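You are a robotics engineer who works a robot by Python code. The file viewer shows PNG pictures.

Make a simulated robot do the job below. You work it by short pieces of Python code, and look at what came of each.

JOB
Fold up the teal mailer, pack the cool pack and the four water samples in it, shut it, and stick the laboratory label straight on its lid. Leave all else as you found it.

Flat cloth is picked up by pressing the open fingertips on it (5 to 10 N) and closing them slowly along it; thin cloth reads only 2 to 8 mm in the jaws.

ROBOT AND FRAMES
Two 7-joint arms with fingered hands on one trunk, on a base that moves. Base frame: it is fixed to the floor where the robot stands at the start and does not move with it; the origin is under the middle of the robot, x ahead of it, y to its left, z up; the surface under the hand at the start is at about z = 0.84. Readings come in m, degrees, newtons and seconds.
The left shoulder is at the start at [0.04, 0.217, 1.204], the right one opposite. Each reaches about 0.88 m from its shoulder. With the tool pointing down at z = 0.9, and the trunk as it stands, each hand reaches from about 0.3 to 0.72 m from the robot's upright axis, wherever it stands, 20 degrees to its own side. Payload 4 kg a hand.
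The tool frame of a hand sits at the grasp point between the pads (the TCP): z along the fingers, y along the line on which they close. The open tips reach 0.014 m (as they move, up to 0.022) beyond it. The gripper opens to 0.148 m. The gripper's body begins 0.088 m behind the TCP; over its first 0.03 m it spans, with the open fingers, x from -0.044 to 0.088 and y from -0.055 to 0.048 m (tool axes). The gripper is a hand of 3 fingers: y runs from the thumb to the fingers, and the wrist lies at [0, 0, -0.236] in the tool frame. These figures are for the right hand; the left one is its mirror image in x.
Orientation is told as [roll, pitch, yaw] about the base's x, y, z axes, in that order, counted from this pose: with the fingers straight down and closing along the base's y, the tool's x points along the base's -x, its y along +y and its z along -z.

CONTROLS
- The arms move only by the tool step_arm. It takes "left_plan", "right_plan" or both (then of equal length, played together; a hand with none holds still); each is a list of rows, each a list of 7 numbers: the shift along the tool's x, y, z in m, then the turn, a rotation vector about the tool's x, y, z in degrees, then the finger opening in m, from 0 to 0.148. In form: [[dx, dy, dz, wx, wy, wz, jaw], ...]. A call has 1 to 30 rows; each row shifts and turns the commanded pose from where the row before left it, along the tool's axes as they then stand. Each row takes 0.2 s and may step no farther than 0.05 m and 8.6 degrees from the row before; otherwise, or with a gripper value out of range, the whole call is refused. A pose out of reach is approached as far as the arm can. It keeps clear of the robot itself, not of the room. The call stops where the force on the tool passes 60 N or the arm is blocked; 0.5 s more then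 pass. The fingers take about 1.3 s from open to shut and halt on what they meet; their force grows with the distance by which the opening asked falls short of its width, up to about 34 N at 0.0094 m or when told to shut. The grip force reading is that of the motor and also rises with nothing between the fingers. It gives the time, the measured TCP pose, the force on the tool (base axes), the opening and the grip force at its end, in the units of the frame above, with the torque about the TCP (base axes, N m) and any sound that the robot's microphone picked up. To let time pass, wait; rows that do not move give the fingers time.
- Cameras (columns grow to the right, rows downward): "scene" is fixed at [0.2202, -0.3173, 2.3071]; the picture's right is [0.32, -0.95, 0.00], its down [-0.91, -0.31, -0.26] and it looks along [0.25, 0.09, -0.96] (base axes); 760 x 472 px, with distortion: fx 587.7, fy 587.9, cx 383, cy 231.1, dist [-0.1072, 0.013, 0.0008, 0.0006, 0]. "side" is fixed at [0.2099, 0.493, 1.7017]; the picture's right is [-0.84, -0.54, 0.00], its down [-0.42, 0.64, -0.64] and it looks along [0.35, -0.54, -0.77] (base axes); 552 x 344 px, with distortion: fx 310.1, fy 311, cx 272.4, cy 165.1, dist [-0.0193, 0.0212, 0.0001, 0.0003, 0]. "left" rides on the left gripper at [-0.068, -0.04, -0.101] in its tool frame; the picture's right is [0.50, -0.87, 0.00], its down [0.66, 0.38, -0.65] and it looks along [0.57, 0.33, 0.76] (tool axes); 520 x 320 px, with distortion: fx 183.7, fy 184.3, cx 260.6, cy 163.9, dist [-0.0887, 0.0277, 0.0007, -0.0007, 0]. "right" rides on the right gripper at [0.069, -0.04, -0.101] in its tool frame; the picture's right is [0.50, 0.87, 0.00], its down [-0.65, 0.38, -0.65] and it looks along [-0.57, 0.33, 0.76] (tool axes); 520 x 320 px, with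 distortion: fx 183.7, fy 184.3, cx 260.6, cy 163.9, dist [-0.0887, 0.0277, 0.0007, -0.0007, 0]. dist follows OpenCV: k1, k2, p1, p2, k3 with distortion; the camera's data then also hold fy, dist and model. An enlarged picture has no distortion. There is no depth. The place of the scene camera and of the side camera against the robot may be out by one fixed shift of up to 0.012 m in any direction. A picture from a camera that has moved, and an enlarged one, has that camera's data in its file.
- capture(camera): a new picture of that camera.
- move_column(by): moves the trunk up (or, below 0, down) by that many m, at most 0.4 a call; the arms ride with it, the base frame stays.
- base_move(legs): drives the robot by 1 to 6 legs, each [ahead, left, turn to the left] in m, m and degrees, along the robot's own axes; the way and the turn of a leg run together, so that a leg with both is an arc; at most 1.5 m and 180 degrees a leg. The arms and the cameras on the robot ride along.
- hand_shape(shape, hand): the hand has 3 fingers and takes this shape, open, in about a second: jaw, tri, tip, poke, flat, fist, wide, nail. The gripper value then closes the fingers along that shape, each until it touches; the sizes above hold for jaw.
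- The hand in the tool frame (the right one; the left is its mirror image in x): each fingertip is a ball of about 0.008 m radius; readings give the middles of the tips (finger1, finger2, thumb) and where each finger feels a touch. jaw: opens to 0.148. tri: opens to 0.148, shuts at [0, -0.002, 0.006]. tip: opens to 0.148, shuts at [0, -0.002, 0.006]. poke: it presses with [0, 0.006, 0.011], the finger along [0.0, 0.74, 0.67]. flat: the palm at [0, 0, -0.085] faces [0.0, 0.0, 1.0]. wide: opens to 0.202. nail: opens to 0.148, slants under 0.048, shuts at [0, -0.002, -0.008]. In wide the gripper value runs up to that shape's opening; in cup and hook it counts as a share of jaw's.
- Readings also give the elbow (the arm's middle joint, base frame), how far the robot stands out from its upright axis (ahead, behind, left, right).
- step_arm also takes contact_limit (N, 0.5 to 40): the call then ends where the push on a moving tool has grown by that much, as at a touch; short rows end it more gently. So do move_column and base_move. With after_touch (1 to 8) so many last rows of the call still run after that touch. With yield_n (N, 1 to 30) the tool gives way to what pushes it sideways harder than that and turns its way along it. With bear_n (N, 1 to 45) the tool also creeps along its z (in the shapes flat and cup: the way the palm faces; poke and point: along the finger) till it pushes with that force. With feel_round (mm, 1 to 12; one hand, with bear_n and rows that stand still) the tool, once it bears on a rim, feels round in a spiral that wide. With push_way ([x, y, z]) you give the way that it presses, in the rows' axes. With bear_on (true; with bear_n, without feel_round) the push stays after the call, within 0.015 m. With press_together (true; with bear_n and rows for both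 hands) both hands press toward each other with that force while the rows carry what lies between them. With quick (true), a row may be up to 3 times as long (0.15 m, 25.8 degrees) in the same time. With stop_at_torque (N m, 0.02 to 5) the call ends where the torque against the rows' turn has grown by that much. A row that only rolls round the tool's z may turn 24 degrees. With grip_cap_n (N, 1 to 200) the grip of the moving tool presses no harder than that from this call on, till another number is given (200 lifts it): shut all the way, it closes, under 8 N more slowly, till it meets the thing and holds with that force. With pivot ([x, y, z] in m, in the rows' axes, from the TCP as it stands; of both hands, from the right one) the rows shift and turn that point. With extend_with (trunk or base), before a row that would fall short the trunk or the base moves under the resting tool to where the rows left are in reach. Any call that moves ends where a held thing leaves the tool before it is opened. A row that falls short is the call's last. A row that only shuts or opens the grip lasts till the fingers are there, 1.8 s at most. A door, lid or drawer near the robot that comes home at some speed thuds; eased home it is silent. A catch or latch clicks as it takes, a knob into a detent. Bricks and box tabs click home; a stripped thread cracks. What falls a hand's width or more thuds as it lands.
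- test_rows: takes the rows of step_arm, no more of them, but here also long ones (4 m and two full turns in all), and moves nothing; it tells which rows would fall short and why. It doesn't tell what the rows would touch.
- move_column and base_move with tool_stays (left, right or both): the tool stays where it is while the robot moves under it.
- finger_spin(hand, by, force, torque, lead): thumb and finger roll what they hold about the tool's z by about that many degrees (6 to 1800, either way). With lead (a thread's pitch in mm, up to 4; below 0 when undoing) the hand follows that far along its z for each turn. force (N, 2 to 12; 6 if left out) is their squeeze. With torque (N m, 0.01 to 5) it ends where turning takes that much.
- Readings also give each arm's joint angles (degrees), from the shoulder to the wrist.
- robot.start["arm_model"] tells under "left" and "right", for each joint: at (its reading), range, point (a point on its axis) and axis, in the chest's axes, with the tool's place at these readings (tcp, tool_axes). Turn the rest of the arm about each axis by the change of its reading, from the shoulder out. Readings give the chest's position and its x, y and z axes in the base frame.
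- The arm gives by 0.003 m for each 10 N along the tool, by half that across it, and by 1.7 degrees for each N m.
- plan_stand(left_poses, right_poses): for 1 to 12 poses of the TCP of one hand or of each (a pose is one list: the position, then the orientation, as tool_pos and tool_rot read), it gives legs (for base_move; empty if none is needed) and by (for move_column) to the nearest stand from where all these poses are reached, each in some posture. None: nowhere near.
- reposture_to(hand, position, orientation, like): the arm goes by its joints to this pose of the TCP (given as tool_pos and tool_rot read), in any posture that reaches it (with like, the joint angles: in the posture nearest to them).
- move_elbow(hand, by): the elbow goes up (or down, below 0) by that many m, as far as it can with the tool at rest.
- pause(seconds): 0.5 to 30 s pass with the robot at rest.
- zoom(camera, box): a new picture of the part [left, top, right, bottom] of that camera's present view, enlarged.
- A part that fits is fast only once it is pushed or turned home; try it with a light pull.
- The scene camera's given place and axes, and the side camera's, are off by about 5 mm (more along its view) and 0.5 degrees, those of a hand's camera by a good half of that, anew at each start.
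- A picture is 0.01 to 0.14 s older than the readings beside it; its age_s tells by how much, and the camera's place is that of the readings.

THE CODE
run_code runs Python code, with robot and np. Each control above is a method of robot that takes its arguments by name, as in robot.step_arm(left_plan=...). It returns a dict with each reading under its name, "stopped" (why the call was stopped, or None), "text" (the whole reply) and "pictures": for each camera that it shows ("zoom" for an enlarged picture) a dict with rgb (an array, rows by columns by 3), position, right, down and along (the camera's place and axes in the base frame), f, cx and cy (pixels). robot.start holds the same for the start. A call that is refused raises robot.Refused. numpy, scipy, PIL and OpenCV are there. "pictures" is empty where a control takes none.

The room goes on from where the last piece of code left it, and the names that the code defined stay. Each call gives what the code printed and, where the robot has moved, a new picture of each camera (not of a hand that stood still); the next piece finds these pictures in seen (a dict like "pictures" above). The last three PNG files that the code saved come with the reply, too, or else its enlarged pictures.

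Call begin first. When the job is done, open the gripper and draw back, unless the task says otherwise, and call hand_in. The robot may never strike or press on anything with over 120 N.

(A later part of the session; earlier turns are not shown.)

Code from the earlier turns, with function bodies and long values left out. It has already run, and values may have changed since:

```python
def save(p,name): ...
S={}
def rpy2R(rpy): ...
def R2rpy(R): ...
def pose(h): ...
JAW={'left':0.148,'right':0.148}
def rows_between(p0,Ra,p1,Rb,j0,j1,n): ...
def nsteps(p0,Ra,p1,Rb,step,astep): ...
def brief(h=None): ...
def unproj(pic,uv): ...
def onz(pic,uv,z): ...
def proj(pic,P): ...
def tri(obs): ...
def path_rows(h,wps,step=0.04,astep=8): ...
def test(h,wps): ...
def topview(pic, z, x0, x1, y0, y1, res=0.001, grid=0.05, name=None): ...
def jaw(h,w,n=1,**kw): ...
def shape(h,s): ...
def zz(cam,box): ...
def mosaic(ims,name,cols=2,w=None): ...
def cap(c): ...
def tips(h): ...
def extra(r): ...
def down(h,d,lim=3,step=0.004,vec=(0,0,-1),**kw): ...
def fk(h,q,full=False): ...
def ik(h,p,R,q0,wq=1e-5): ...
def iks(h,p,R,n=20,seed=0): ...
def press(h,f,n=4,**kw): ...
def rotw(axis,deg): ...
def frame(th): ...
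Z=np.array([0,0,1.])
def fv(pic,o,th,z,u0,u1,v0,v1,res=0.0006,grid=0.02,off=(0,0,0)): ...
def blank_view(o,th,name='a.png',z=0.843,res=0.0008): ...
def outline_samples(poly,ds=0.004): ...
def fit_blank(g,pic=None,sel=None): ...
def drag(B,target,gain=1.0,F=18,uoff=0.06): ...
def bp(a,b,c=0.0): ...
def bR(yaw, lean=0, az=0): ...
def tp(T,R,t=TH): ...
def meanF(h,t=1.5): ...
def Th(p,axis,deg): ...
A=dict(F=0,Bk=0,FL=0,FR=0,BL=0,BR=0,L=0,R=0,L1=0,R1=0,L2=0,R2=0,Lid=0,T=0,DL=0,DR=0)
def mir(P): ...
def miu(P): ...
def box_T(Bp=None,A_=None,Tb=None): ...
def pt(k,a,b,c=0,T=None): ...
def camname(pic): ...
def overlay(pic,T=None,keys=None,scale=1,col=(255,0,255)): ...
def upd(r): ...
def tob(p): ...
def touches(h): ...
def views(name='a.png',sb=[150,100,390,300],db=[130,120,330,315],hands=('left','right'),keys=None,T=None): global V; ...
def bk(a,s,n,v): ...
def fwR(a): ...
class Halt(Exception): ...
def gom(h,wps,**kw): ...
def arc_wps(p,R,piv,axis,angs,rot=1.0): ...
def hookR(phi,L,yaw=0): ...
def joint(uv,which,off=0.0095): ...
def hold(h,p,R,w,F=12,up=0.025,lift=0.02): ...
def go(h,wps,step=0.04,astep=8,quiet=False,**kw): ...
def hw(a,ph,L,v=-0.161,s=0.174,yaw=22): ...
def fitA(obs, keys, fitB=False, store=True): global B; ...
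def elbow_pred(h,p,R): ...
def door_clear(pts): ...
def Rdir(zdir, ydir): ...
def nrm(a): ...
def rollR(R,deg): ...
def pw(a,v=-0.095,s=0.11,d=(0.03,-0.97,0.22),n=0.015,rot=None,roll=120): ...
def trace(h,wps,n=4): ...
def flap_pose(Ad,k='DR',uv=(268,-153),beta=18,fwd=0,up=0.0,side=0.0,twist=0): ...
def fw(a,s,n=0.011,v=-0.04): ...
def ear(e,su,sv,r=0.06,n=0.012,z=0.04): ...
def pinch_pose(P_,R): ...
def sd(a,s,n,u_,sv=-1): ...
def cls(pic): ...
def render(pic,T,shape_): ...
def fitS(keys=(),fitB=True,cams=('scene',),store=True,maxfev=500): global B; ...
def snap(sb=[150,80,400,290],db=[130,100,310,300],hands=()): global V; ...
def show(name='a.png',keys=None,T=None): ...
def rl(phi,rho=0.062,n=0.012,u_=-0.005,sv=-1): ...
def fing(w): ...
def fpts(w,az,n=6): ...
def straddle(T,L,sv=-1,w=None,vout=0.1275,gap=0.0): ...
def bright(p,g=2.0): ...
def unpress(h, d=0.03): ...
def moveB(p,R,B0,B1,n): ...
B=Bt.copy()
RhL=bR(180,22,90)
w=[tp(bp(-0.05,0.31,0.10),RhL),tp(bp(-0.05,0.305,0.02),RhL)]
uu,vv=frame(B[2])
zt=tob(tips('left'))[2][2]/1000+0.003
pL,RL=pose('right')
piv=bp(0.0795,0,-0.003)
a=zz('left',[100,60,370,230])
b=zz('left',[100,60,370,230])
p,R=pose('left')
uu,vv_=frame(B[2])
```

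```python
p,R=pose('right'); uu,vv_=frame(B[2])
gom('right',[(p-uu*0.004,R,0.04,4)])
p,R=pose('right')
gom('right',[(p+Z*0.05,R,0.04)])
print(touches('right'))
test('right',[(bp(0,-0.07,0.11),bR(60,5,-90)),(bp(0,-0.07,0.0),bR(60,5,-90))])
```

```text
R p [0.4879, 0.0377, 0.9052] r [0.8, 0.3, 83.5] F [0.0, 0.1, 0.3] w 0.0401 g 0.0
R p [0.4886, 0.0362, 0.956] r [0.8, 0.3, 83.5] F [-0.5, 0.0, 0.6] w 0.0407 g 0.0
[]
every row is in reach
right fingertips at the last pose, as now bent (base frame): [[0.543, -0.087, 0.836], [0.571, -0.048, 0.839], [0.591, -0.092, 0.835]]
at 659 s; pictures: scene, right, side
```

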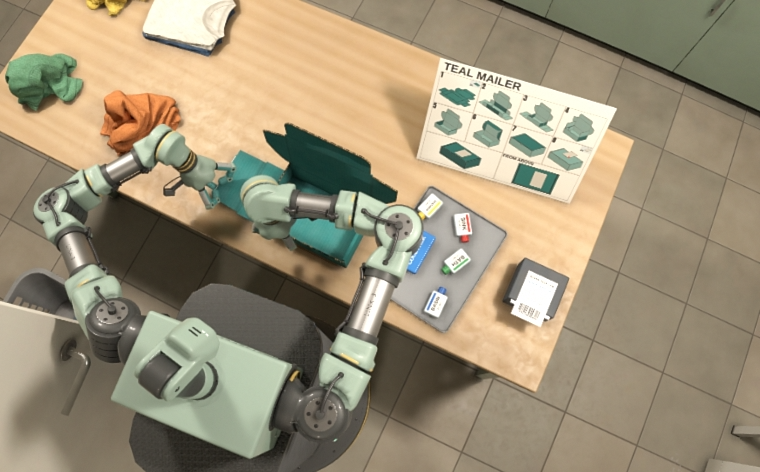

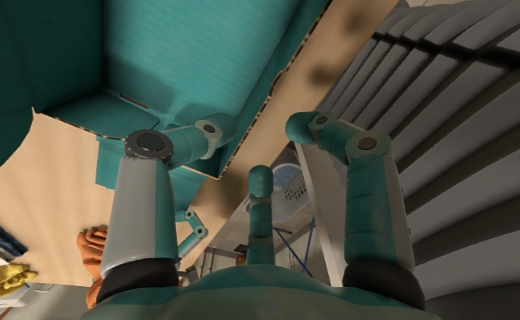

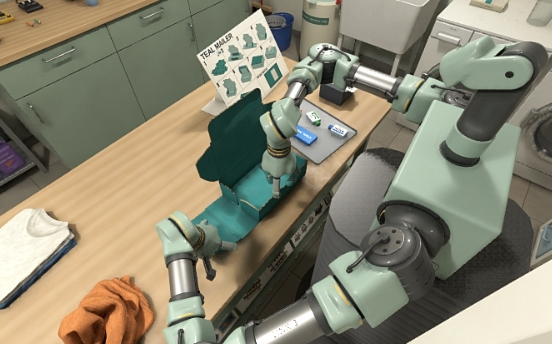

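```python
gom('right',[(bp(-0.02,-0.0,0.115),bR(75,2,-90),0.04),(bp(0,-0.066,0.10),bR(60,5,-90),0.04)])
hold('right',bp(0,-0.066,0.014),bR(60,5,-90),0.04,F=25,lift=0)
print(touches('right'),tob(tips('right')))
snap([190,90,430,300],[140,100,320,290])
A['L']=8
fitS(['Bk','L'])
show()
```

```text
R p [0.5677, -0.069, 0.9409] r [2.5, -4.2, 53.6] F [0.6, 0.6, 1.0] w 0.0407 g 0.1
touch [[-17.8, -82.3, -1.1], None, [25.8, -83.9, -1.0]]
R p [0.5749, -0.0751, 0.8538] r [1.5, -4.2, 53.5] F [3.8, -3.6, 16.2] w 0.0357 g 0.1
left_touch: [-, -, [0.0005, -0.01, -0.0135]] | right_touch: [[0.0134, 0.002, 0.0103], -, [0.0047, -0.0191, 0.0094]] | right joints allow a turn about the tool's z of: [230.0, -140.0]
[[-1.8, -77.0, -0.4], None, [20.8, -80.1, 0.6]] [[ -6.1 -74.2   8.9]
 [  6.7 -53.5  10.9]
 [ 22.9 -76.3   9.1]]
B [ 5.7220e-01 -7.1000e-03 -7.1384e+00] {'Bk': 88.5, 'L': 8.9}
at 666 s; pictures: scene, right, side, a.png
```

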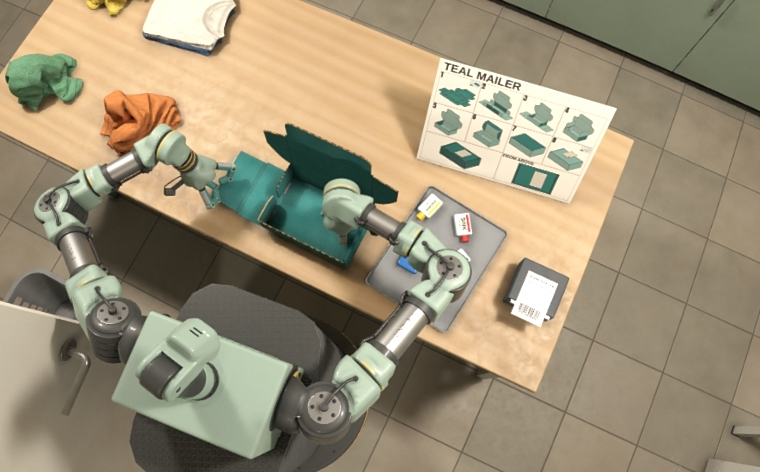

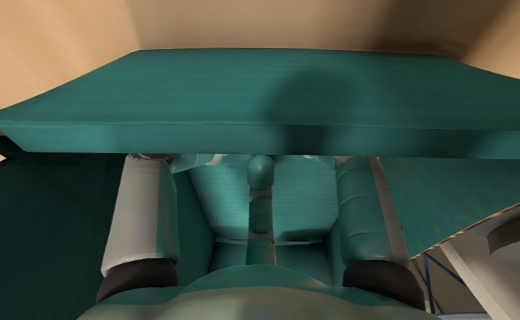

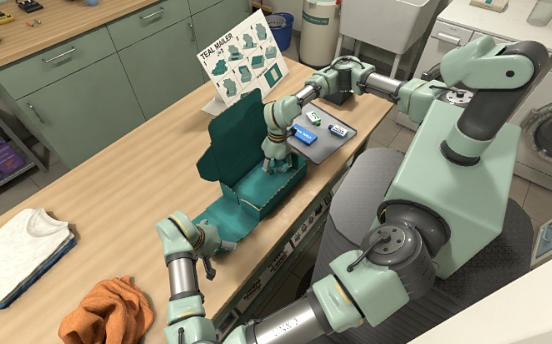

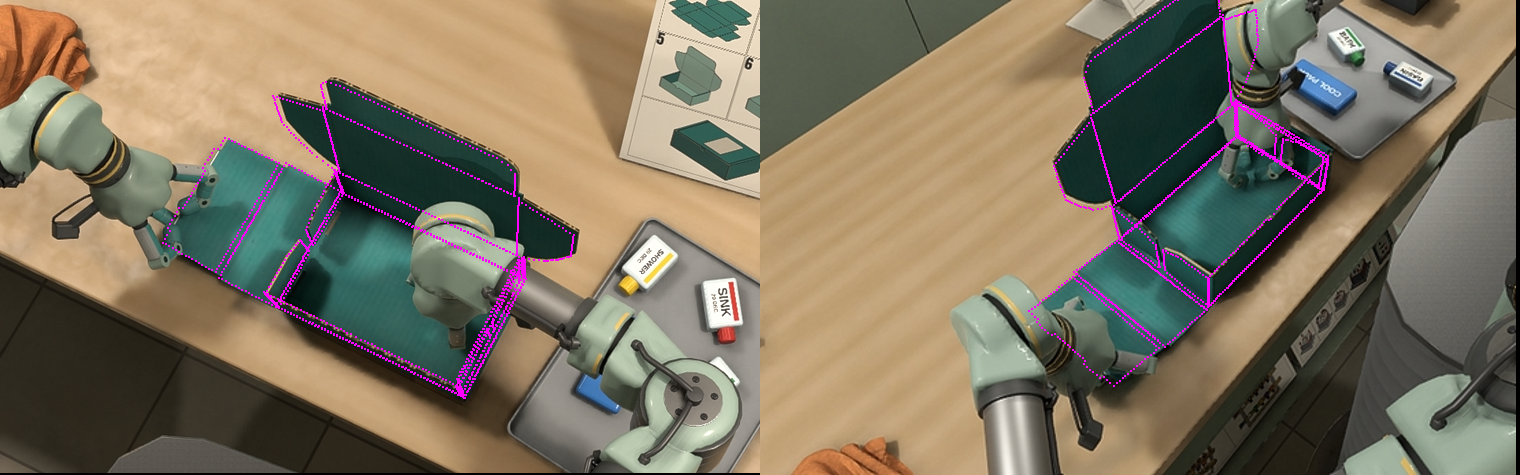

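```python
unpress('right',0.02)
hold('right',bp(0,-0.064,0.014),bR(60,1,-90),0.05,F=28,lift=0,up=0.005)
r=press('right',28,n=6,bear_on=True)
print(touches('right'),tob(tips('right')))
RL8=bR(180,8,90)
wps=[tp(sd(10,0.135,0.011,-0.047,1),bR(180,20,90)),tp(sd(20,0.137,0.011,-0.04,1),bR(180,17,90)),tp(sd(35,0.138,0.011,-0.03,1),bR(180,13,90)),tp(sd(50,0.138,0.011,-0.02,1),bR(180,10,90)),tp(sd(65,0.138,0.011,-0.012,1),RL8),tp(sd(78,0.138,0.011,-0.008,1),RL8),tp(sd(88,0.138,0.011,-0.008,1),RL8)]
test('left',wps)
for w in wps:
    e,q,err=elbow_pred('left',*w); print(tob(w[0]),round(door_clear(e),3),err)
print(tob(tips('left')))
```

```text
touch [[-25.3, -84.5, 0.1], None, None]
R p [0.5642, -0.071, 0.8575] r [0.2, -0.9, 52.8] F [-3.9, -2.4, 26.9] w 0.0518 g 0.0
left_touch: [-, -, [-0.0001, -0.0092, -0.0117]] | right_touch: [[0.0292, 0.0141, 0.0141], [-0.0283, 0.0162, 0.0149], [0.0041, -0.0354, 0.0144]] | right joints allow a turn about the tool's z of: [230.0, -150.0]
R p [0.5638, -0.0706, 0.8579] r [0.5, -0.4, 52.8] F [-4.0, -2.0, 28.4] w 0.0507 g 0.1
left_touch: [-, -, [0.0009, -0.0085, -0.0128]] | right_touch: [[0.0287, 0.014, 0.0151], -, [0.002, -0.0364, 0.0153]] | right joints allow a turn about the tool's z of: [230.0, -150.0]
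[[-27.0, -81.7, -0.3], None, [30.0, -83.9, -0.7]] [[-27.9 -80.7   9.2]
 [ -0.3 -29.8   9.6]
 [ 28.6 -79.7   9.2]]
every row is in reach
left fingertips at the last pose, as now bent (base frame): [[0.566, 0.132, 1.015], [0.598, 0.13, 1.016], [0.583, 0.135, 0.976]]
[-47.  264.2  14. ] 0.105 1.7212187658886865e-07
[-40.  261.6  38.2] 0.11 4.1132897562305653e-07
[-30.  248.3  72.1] 0.12 7.6091032691396e-07
[-20.  225.9 100.9] 0.13 1.0172453489371727e-06
[-12.  196.9 122.8] 0.14 1.1816120859955275e-06
[ -8.  168.  135.1] 0.146 1.2461366996273127e-06
[ -8.  144.4 139.9] 0.151 1.296560393298619e-06
[[-65.2 261.7  46.6]
 [-34.4 262.9  46.7]
 [-49.1 256.4   7.3]]
at 674 s; pictures: scene, right, side
```

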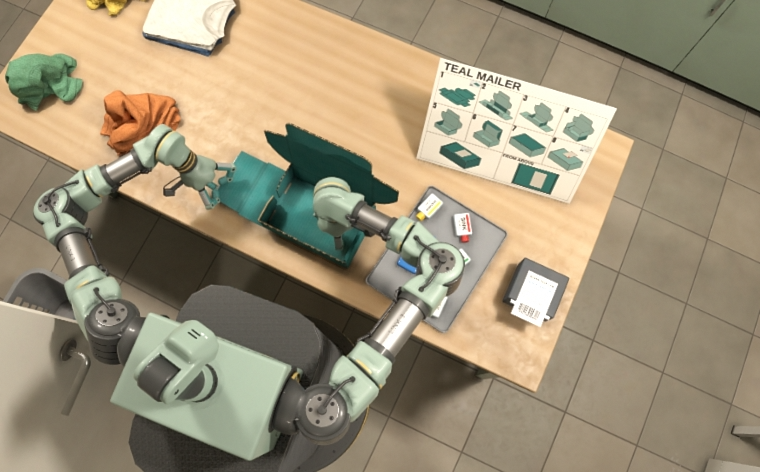

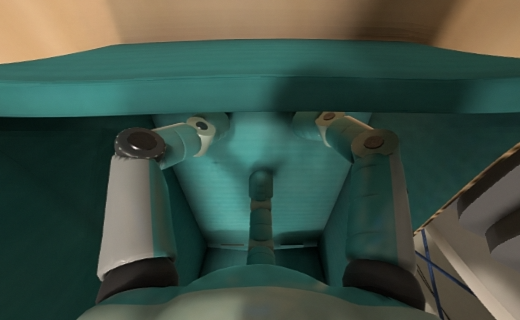

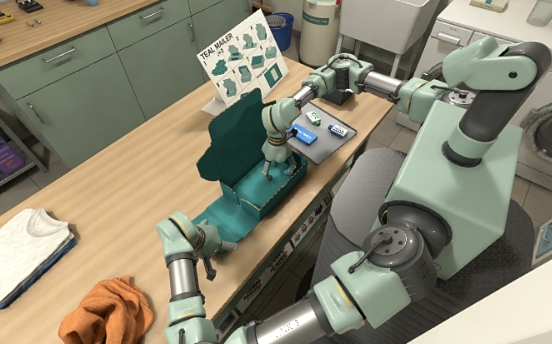

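```python
gom('left',wps[:3],step=0.012,contact_limit=12); print(touches('left'))
gom('left',wps[3:],step=0.012,contact_limit=12); print(touches('left'),touches('right'))
brief()
snap([190,90,430,300],[140,100,320,290],['left'])
A['L']=85
fitS(['L','L1'])
show()
```

```text
L p [0.5745, 0.2419, 0.9147] r [13.0, 0.0, 173.0] F [-1.2, 0.6, -0.6] w 0.0002 g 0.1
[None, None, [-28.8, 241.2, 70.9]]
L p [0.5815, 0.1363, 0.9826] r [7.9, -0.2, 172.8] F [0.3, 1.5, -1.3] w 0.0002 g 0.1
[None, None, [-9.0, 135.2, 133.2]] [[-16.1, -74.9, 2.1], [-2.1, -41.8, 1.7], [27.2, -84.8, 1.3]]
L p [0.5815, 0.1363, 0.9826] r [7.9, -0.2, 172.8] F [0.3, 1.5, -1.3] w 0.0002 g 0.1
R p [0.5664, -0.073, 0.8565] r [-0.8, -1.4, 52.5] F [1.1, -5.6, 28.5] w 0.0494 g 0.7
B [ 0.5733 -0.0082 -7.3917] {'L': 80.8, 'L1': 3.3}
at 684 s; pictures: scene, right, left, side, a.png
```

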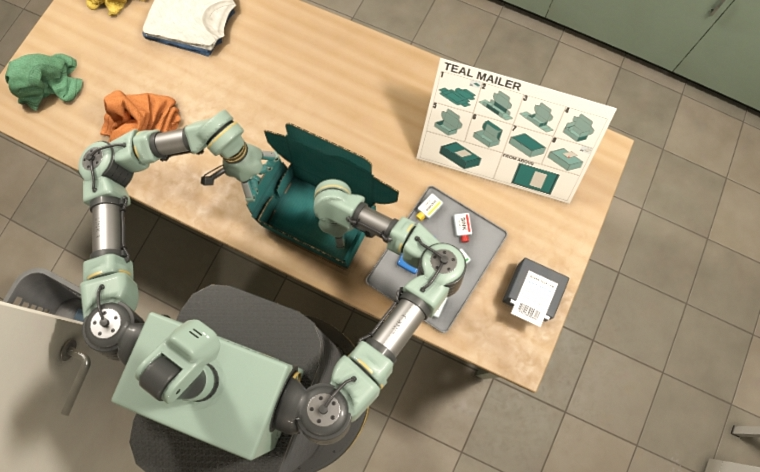

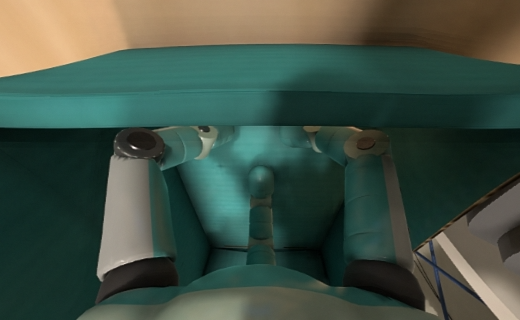

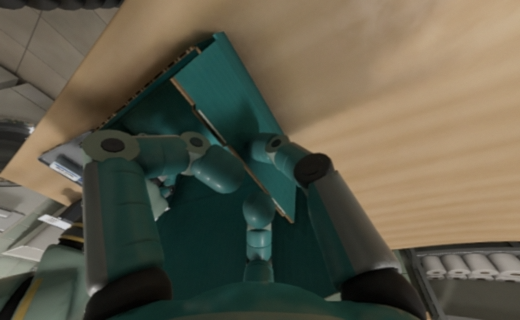

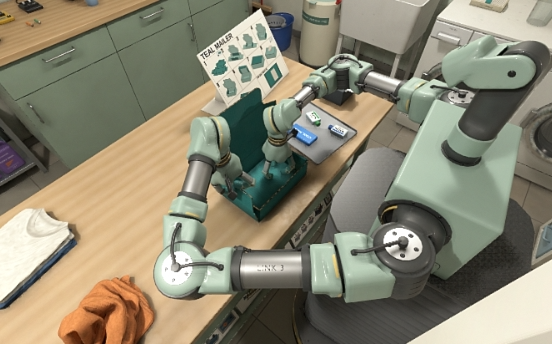

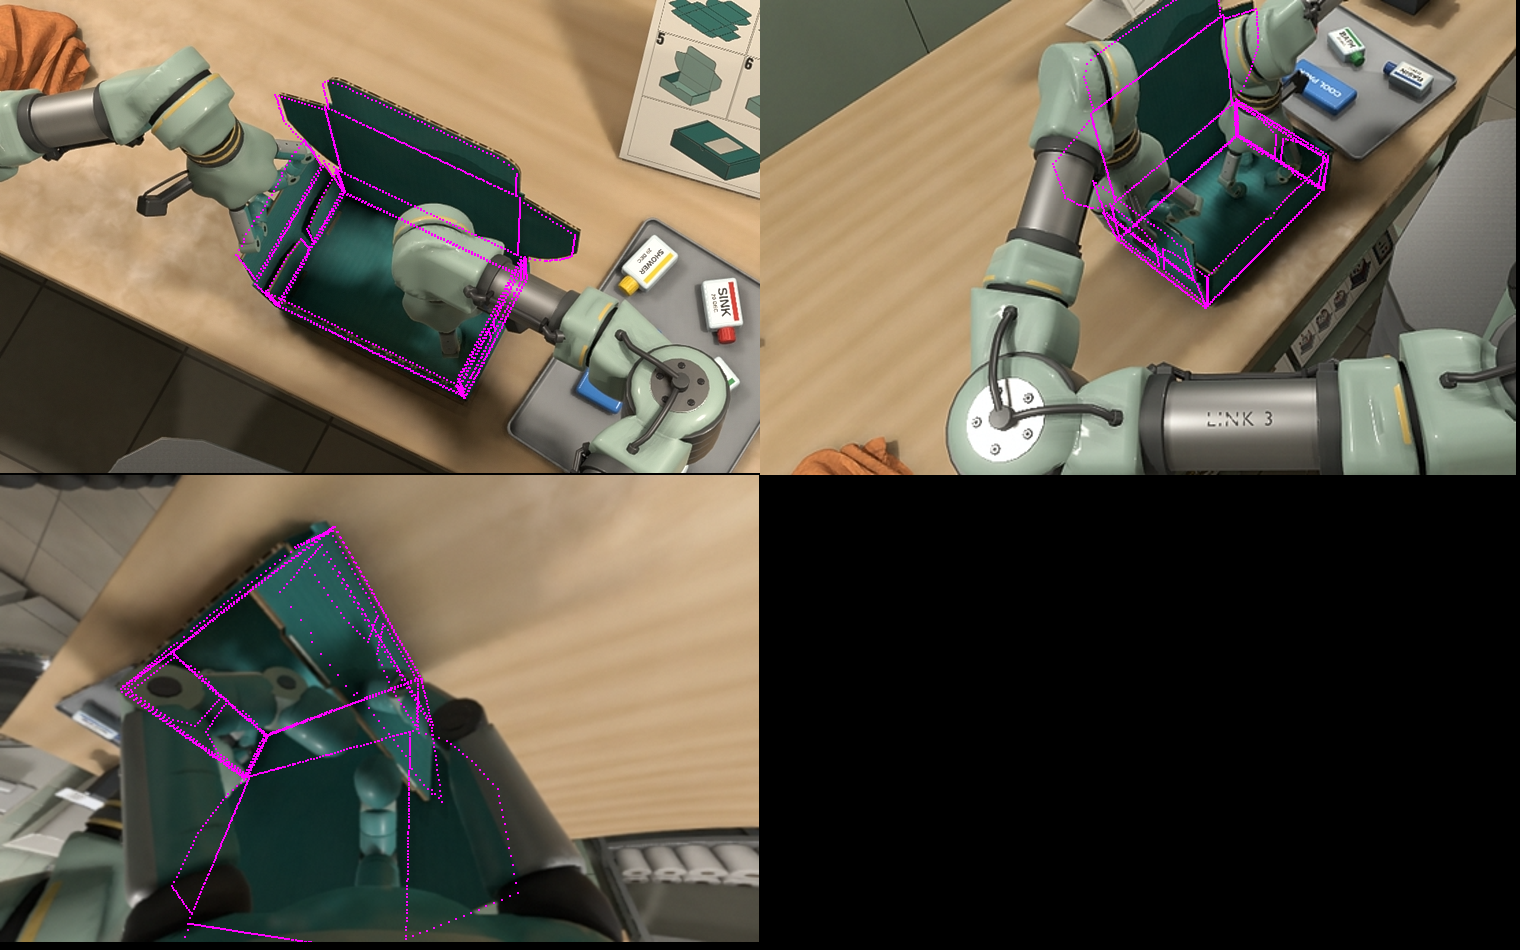

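```python
wps=[tp(rl(ph,0.061,sv=1),bR(180,L,90)) for ph,L in [(0,8),(10,8),(25,7),(40,6),(55,5)]]
gom('left',wps,step=0.01,contact_limit=16); print(touches('left'),touches('right'))
wps=[tp(rl(ph,0.061,sv=1),bR(180,L,90)) for ph,L in [(70,4),(85,2),(100,0),(112,0)]]
gom('left',wps,step=0.01,contact_limit=16); print(touches('left'),touches('right'))
brief()
snap([190,90,430,300],[140,100,320,290],['left'])
A.update(L=89,L1=55,L2=55)
show()
```

```text
L p [0.5802, 0.0741, 0.9657] r [5.0, 0.1, 172.5] F [0.0, 2.1, 2.0] w 0.0002 g 0.0
[None, None, [-0.8, 79.5, 107.7]] [[-16.1, -75.0, 2.0], [-2.4, -40.7, 1.5], [26.6, -84.1, 2.5]]
L p [0.5755, 0.0557, 0.9093] r [0.1, -0.1, 172.4] F [0.7, -0.6, 2.0] w 0.0002 g 0.0
[None, None, [-8.3, 63.0, 51.1]] [[-16.8, -75.3, 1.6], [-2.3, -40.7, 2.2], [26.8, -84.4, 0.7]]
L p [0.5755, 0.0557, 0.9093] r [0.1, -0.1, 172.4] F [0.7, -0.6, 2.0] w 0.0002 g 0.0
R p [0.5664, -0.073, 0.8566] r [-0.6, -1.3, 52.6] F [1.4, -4.8, 28.1] w 0.0495 g 0.7
at 691 s; pictures: scene, left, side, a.png
```

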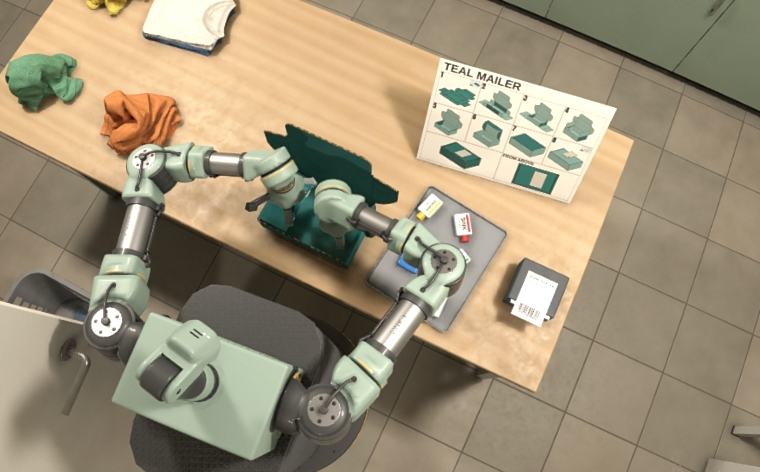

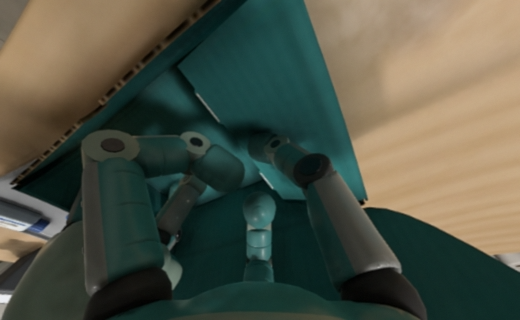

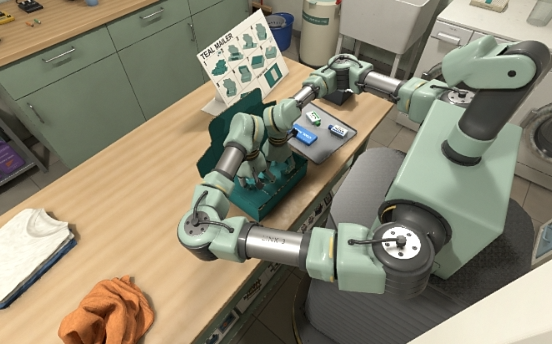

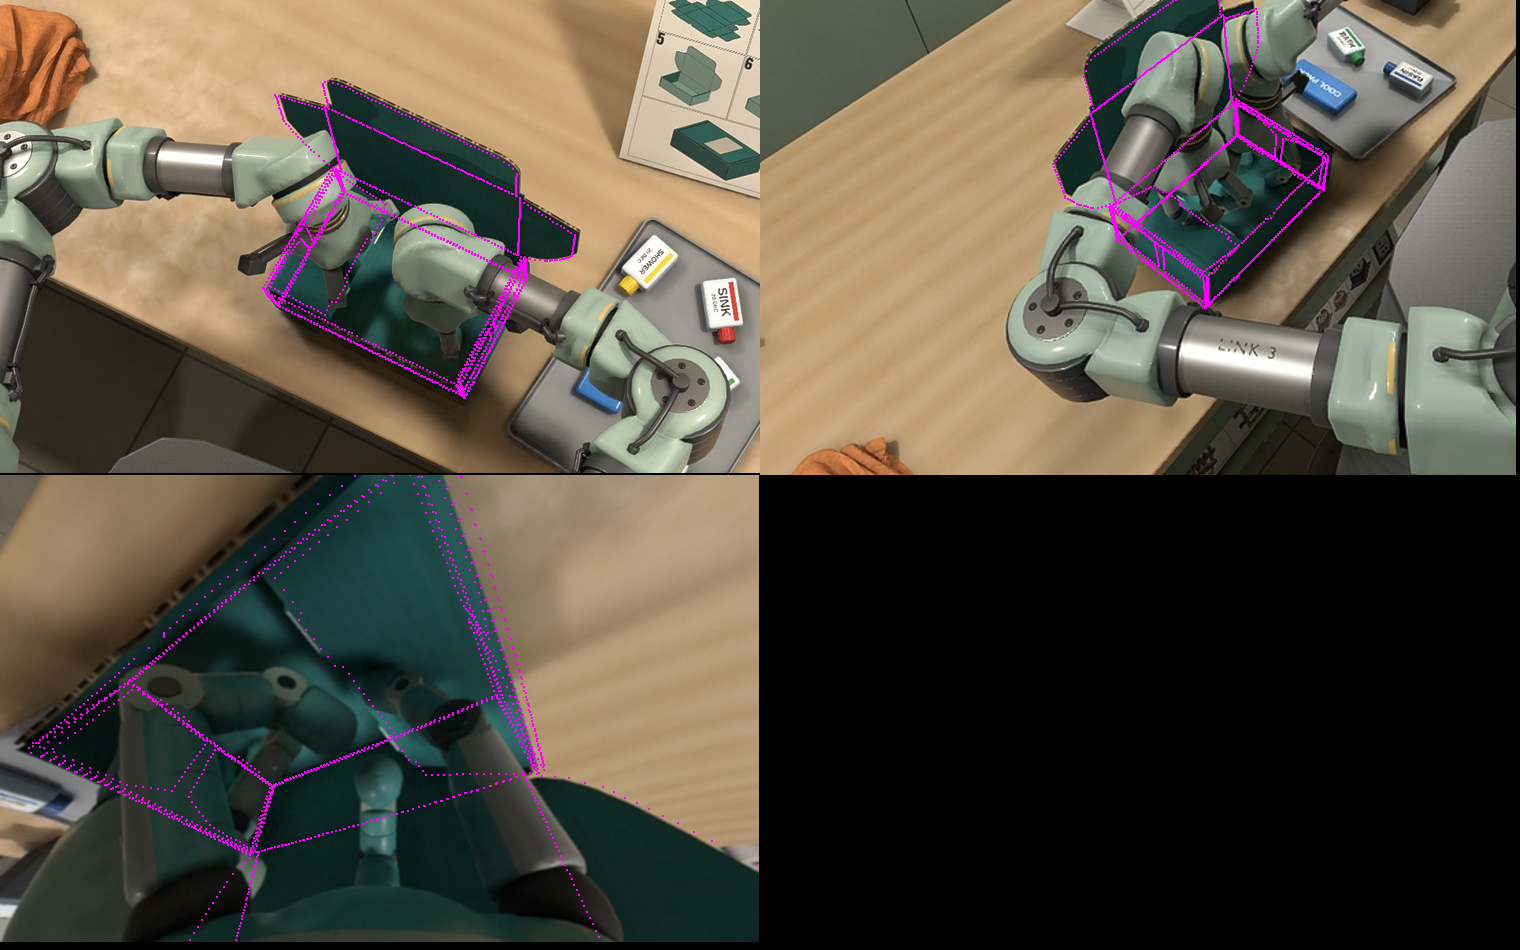

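```python
wps=[tp(rl(ph,0.061,sv=1),bR(180,L,90)) for ph,L in [(100,0),(85,2),(70,4),(55,5),(40,6)]]
gom('left',wps,step=0.015); print(touches('left'))
gom('left',[(bp(-0.01,0.12,0.185),bR(180,3,90))],step=0.015)
def straddleL(T,L,w=None,vout=0.1275,gap=0.0):
    R=bR(120,L,-90); azw,azo=30,150; sv=1
    def place(w): return T-R@fpts(w,azw)[0]
    if w is None:
        for w in np.arange(0.148,0.0,-0.0005):
            Q=tob(place(w)+fpts(w,azo)@R.T)/1000
            dz=np.maximum(Q[:,2]-0.073,0);d=np.hypot(np.maximum(sv*Q[:,1]-vout,0),dz)-0.009
            if d.min()<gap or (sv*Q[0,1]<vout+0.009): break
    return (place(w),R,float(w))
snap([190,90,430,300],[140,100,320,290],['left'])
A.update(L=70,L1=36,L2=36)
fitS(['L','L1','L2'])
show()
plan=[(97,.061,-12),(110,.06,-8),(122,.06,-2),(134,.059,4),(146,.058,9),(158,.057,14),(168,.056,17),(180,.055,18)]
SW=[straddleL(rl(ph,rho,n=0.011,u_=0.0,sv=1),L) for ph,rho,L in plan]
for (ph,rho,L),w in zip(plan,SW):
    e,q,err=elbow_pred('left',w[0],w[1]); print(ph,tob(w[0]),round(w[2],4),tob(w[0]+w[1]@fpts(w[2],30)[0]),tob(w[0]+w[1]@fpts(w[2],150)[0]),round(door_clear(e),3),round(err,4))
```

```text
L p [0.5803, 0.0877, 0.9718] r [5.6, 0.1, 173.0] F [-0.9, 0.4, 0.6] w 0.0002 g 0.1
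[]
L p [0.5786, 0.1122, 1.0287] r [3.3, 0.2, 172.6] F [-1.0, -0.1, -0.4] w 0.0002 g 0.0
B [ 0.573  -0.0076 -7.4431] {'L': 71.0, 'L1': 42.8, 'L2': 35.5}
97 [  0.  111.7  71.4] 0.089 [ 0.  59.1 76.5] [-45.5 136.1  60.1] 0.155 0.0
110 [ -0.  111.9  61.7] 0.0855 [-0.  60.9 62.8] [-44.  136.2  52.2] 0.158 0.0
122 [ -0.  112.5  54.9] 0.08 [-0.  64.3 50.5] [-41.6 136.2  48. ] 0.161 0.0
134 [  0.  114.1  49. ] 0.0715 [ 0.  70.9 39.9] [-37.9 136.4  44.5] 0.165 0.0
146 [ -0.  116.3  43. ] 0.0605 [ 0.  79.4 31.1] [-33.1 136.1  40. ] 0.167 0.0
158 [ -0.  119.3  37.9] 0.0485 [-0.  89.4 24.3] [-27.9 136.4  36. ] 0.169 0.0
168 [ -0.  121.9  33.9] 0.0365 [-0.  98.6 20.5] [-22.7 136.3  32. ] 0.17 0.0
180 [  0.  125.7  29.4] 0.021 [ -0. 110.  18.] [-16.  136.4  26.6] 0.17 0.0
at 694 s; pictures: scene, left, side, a.png
```

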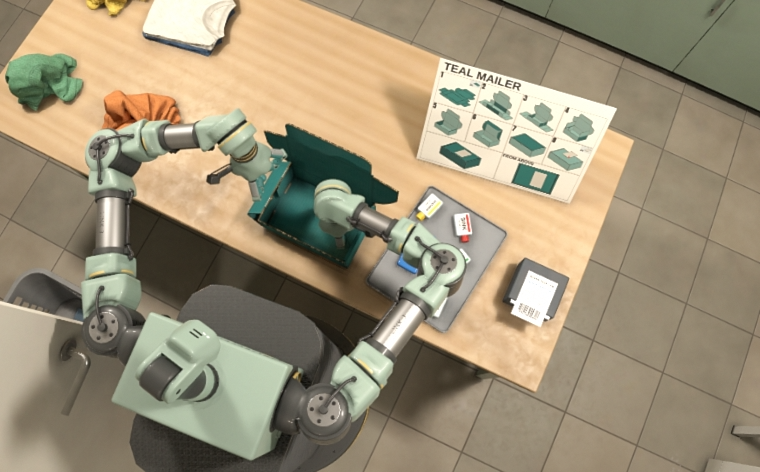

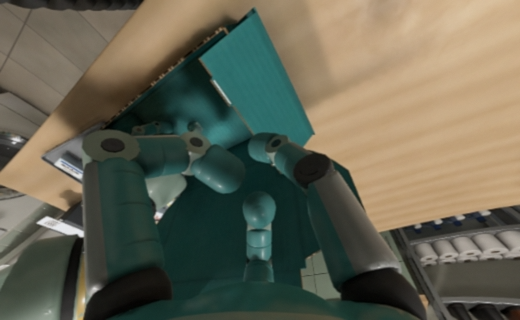

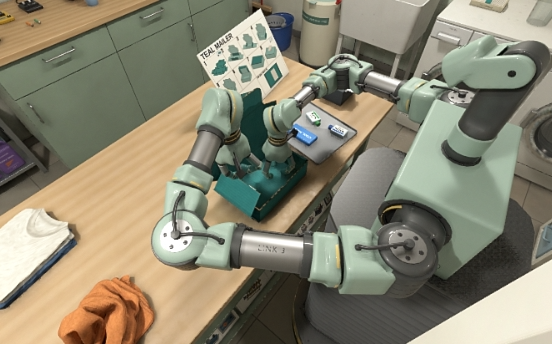

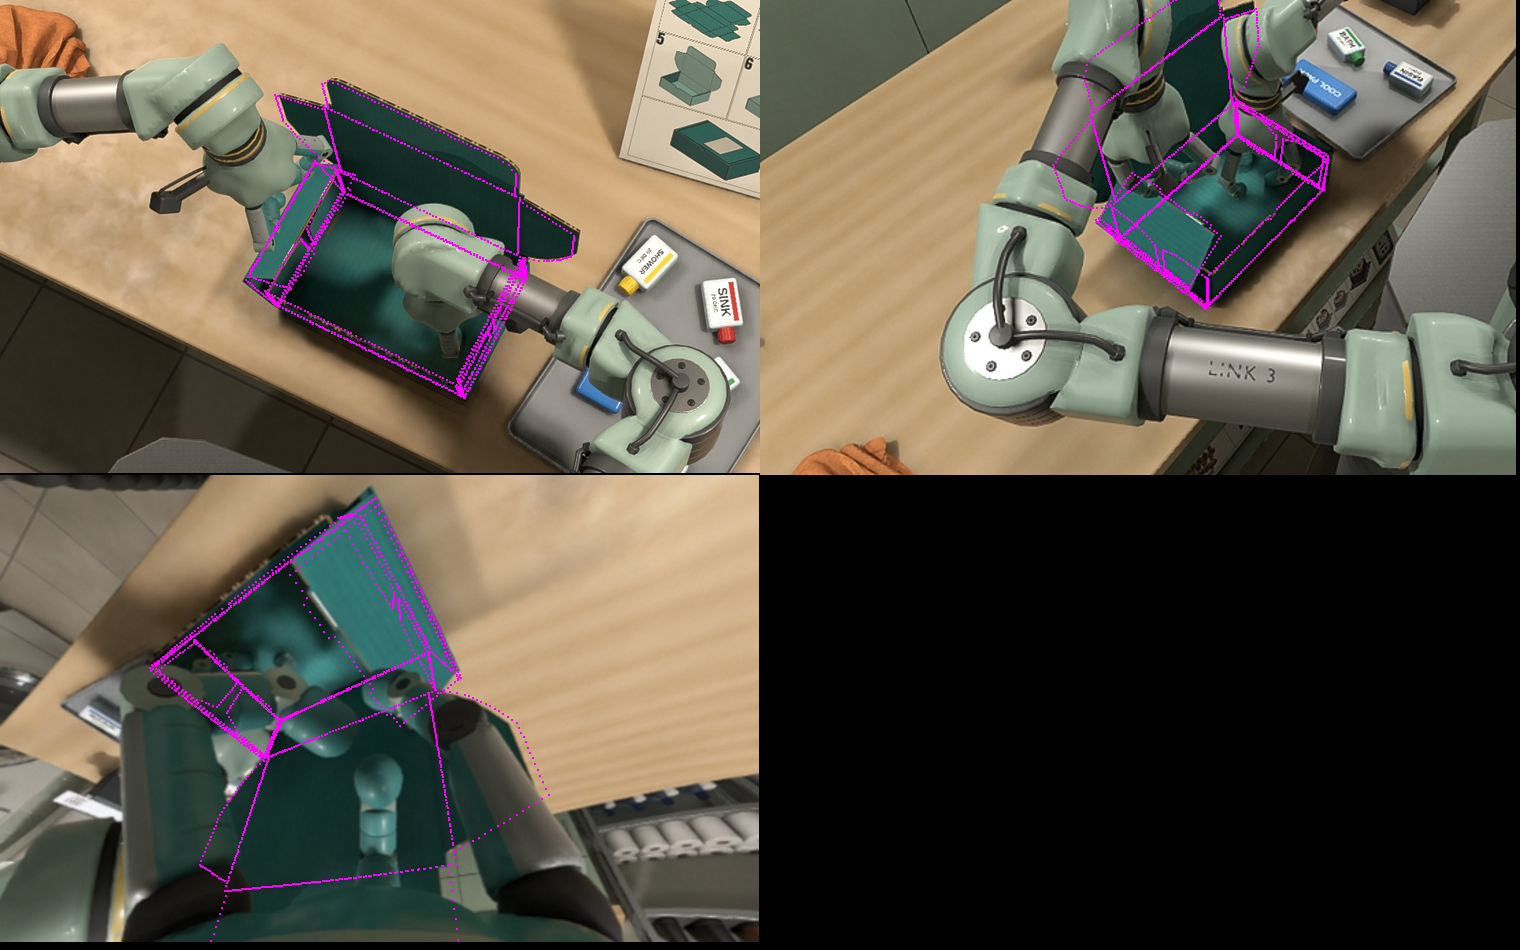

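```python
Rs=bR(120,-12,-90)
gom('left',[(bp(-0.025,0.20,0.185),Rs)])
shape('left','jaw'); jaw('left',0.12,3)
ap=[straddleL(bp(-0.003,v_,z_),-12,w=w_) for v_,z_,w_ in [(0.15,0.165,0.12),(0.112,0.128,0.12),(0.085,0.103,0.115)]]
gom('left',ap[:1]); print(tob(tips('left')))
gom('left',ap[1:],step=0.01,contact_limit=12); print(tob(tips('left')),touches('left'))
gom('left',SW[:1],step=0.008,contact_limit=12); print(tob(tips('left')),touches('left'))
snap([190,90,430,300],[140,100,320,290],['left'])
A.update(L=89,L1=50,L2=48)
show()
```

```text
L p [0.5738, 0.1938, 1.029] r [6.3, 10.4, 113.0] F [0.2, 0.5, 0.4] w 0.0002 g 0.1
L p [0.599, 0.2093, 0.9988] r [6.0, 10.3, 113.1] F [-0.1, -0.8, 0.2] w 0.1193 g 0.1
[[-61.4 250.4 142.8]
 [ -2.7 150.7 163. ]
 [ 56.5 250.3 143. ]]
L p [0.5891, 0.1419, 0.9397] r [5.8, 10.6, 112.8] F [-0.3, -0.3, 1.5] w 0.1158 g 0.2
[[-60.3 180.9  83.2]
 [ -3.7  84.4 104.3]
 [ 54.2 181.1  83.6]] [None, [-1.4, 78.8, 97.0], None]
L p [0.589, 0.1039, 0.9162] r [6.4, 10.3, 113.1] F [-0.3, 0.8, 0.8] w 0.0702 g 0.2
[[-33.8 131.   63.9]
 [  1.4  71.9  76.8]
 [ 40.  133.2  63.1]] [None, [2.0, 69.5, 66.7], None]
at 707 s; pictures: scene, left, side, a.png
```

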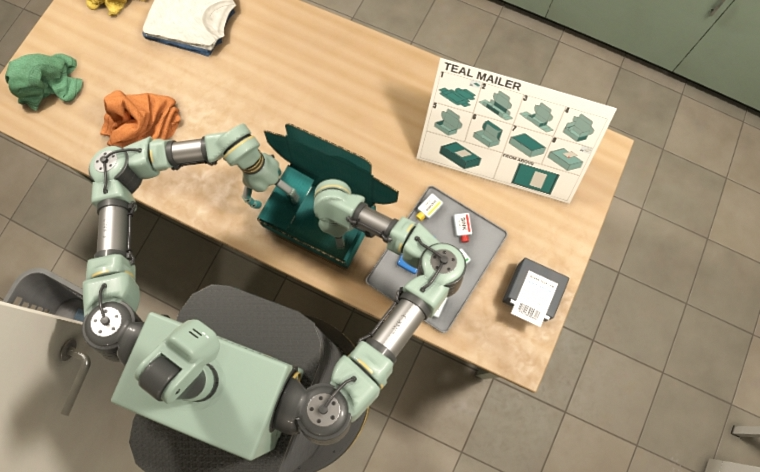

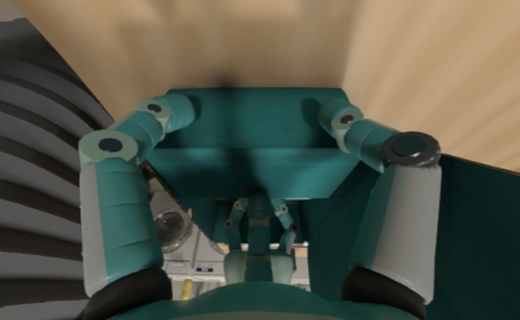

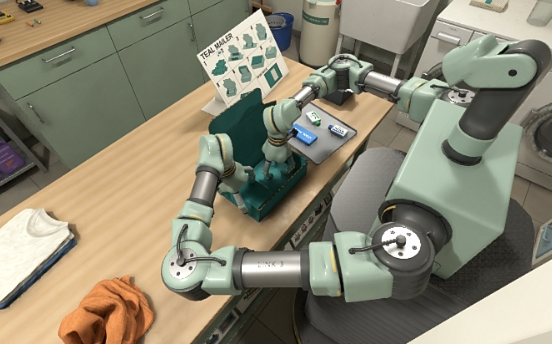

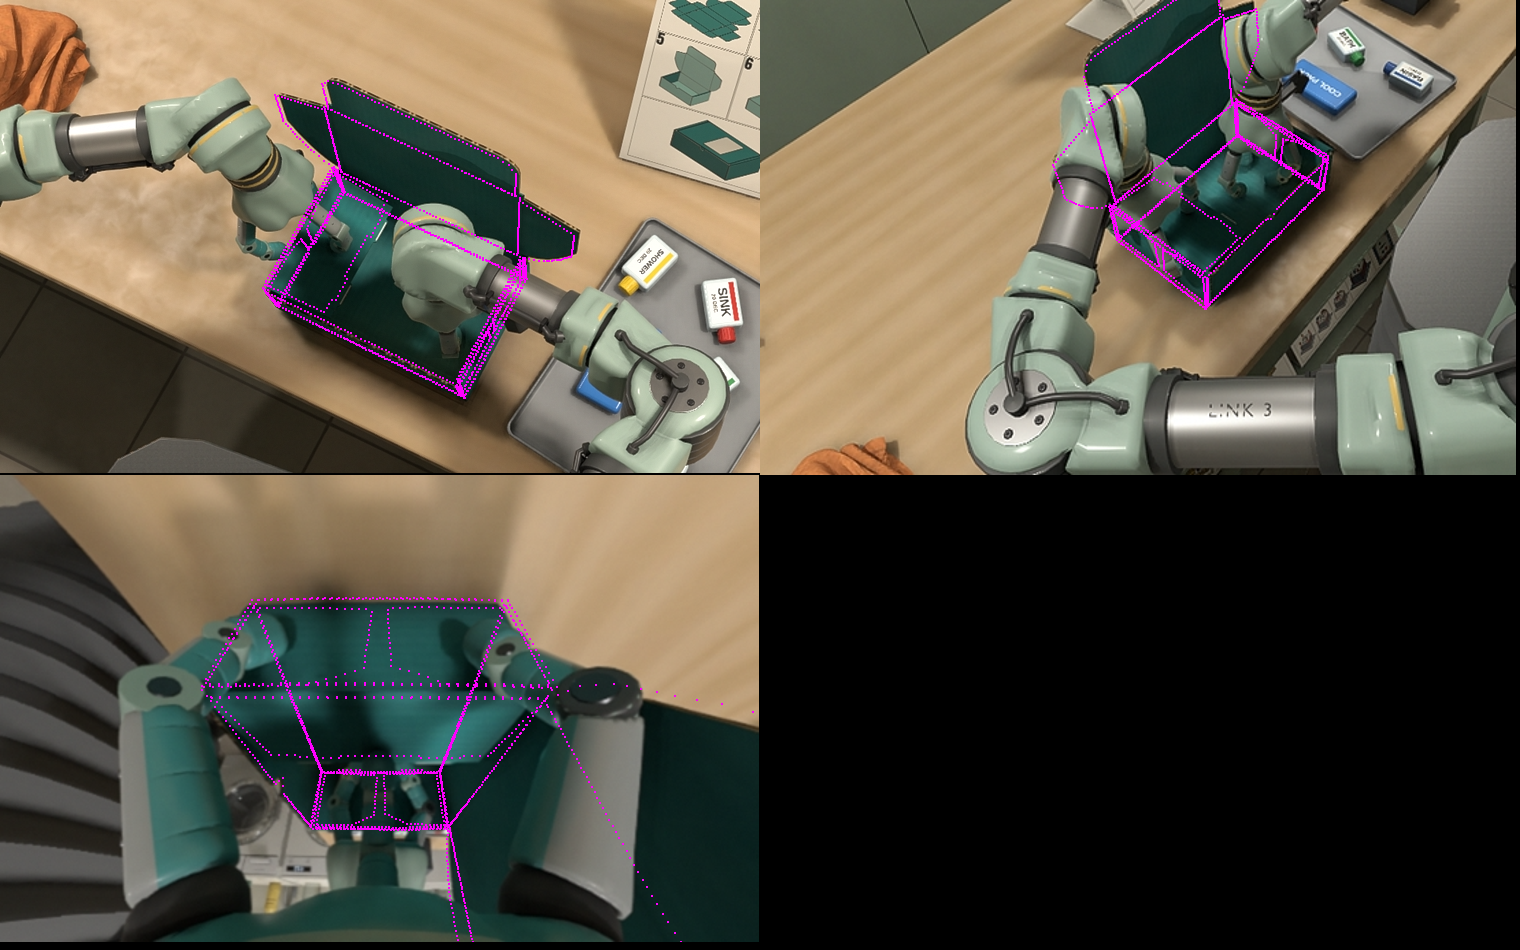

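```python
print(JAW)
r=jaw('left',0.089,3); brief('left'); extra(r); print(tob(tips('left')),touches('left'))
```

```text
{'left': 0.08899999999999994, 'right': 0.05}
L p [0.589, 0.1036, 0.916] r [6.4, 10.4, 113.1] F [-0.4, -0.8, 0.7] w 0.0896 g 0.0
left_touch: [-, [0.0482, 0.0257, 0.0151], -] | right_touch: [[0.0187, 0.0103, 0.0112], [-0.0191, 0.0155, 0.0115], [0.0033, -0.0309, 0.0118]] | left joints allow a turn about the tool's z of: [240.0, -140.0]
[[-43.4 137.7  62.4]
 [  1.5  59.1  78.7]
 [ 46.8 136.7  62.4]] [None, [3.2, 55.8, 69.8], None]
at 708 s; pictures: scene, left, side
```

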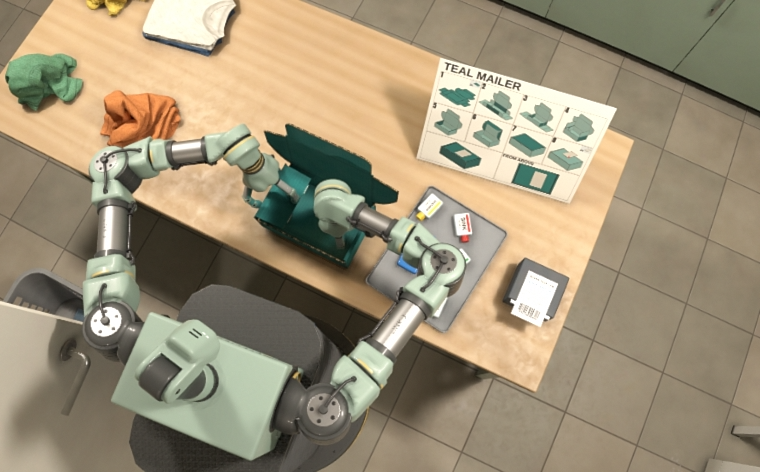

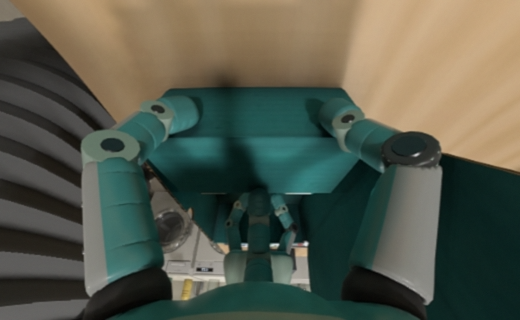

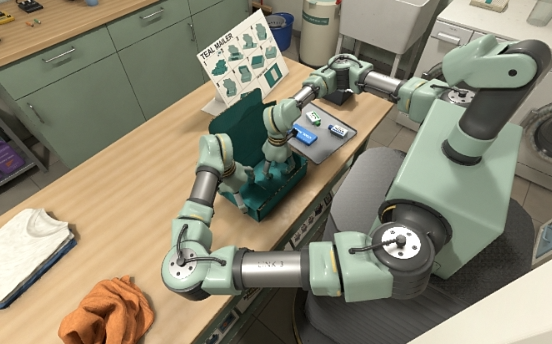

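```python
for w in SW[1:5]:
    gom('left',[(w[0],w[1],w[2])],step=0.02,astep=8,quiet=True)
    r=jaw('left',w[2],1); brief('left'); print(tob(tips('left')).tolist(),touches('left'))
snap([190,90,430,300],[140,100,320,290],['left'])
A.update(L=89,L1=73,L2=73)
show()
```

```text
STOPPED stopped in row 1 (left hand): the held thing left the tool; the commanded pose is now the measured one
L p [0.5879, 0.1037, 0.9025] r [3.8, 6.9, 112.8] F [0.1, 0.3, 1.1] w 0.0876 g 0.1
[[-43.2, 136.7, 49.9], [-0.5, 57.0, 60.6], [43.4, 136.4, 49.1]] [None, [-0.4, 57.0, 54.0], None]
L p [0.5878, 0.1046, 0.8996] r [0.8, 1.8, 112.6] F [0.7, -1.4, 1.5] w 0.0794 g 0.0
[[-40.6, 137.2, 49.6], [0.7, 65.1, 52.1], [41.4, 136.8, 49.6]] [None, [-2.1, 65.1, 44.2], None]
L p [0.587, 0.105, 0.8922] r [-1.5, -3.3, 112.6] F [-1.7, -0.9, 2.7] w 0.0712 g 0.1
[[-38.4, 134.1, 45.6], [-1.1, 69.9, 40.7], [36.2, 134.3, 44.6]] [None, [-0.9, 72.6, 34.1], None]
L p [0.5893, 0.106, 0.8863] r [-4.5, -7.9, 112.8] F [-0.3, -1.4, 0.9] w 0.0604 g 0.0
[[-31.9, 134.5, 39.9], [0.7, 76.6, 31.4], [34.6, 134.5, 40.1]] [None, [1.0, 81.1, 27.1], None]
at 714 s; pictures: scene, left, side, a.png
```

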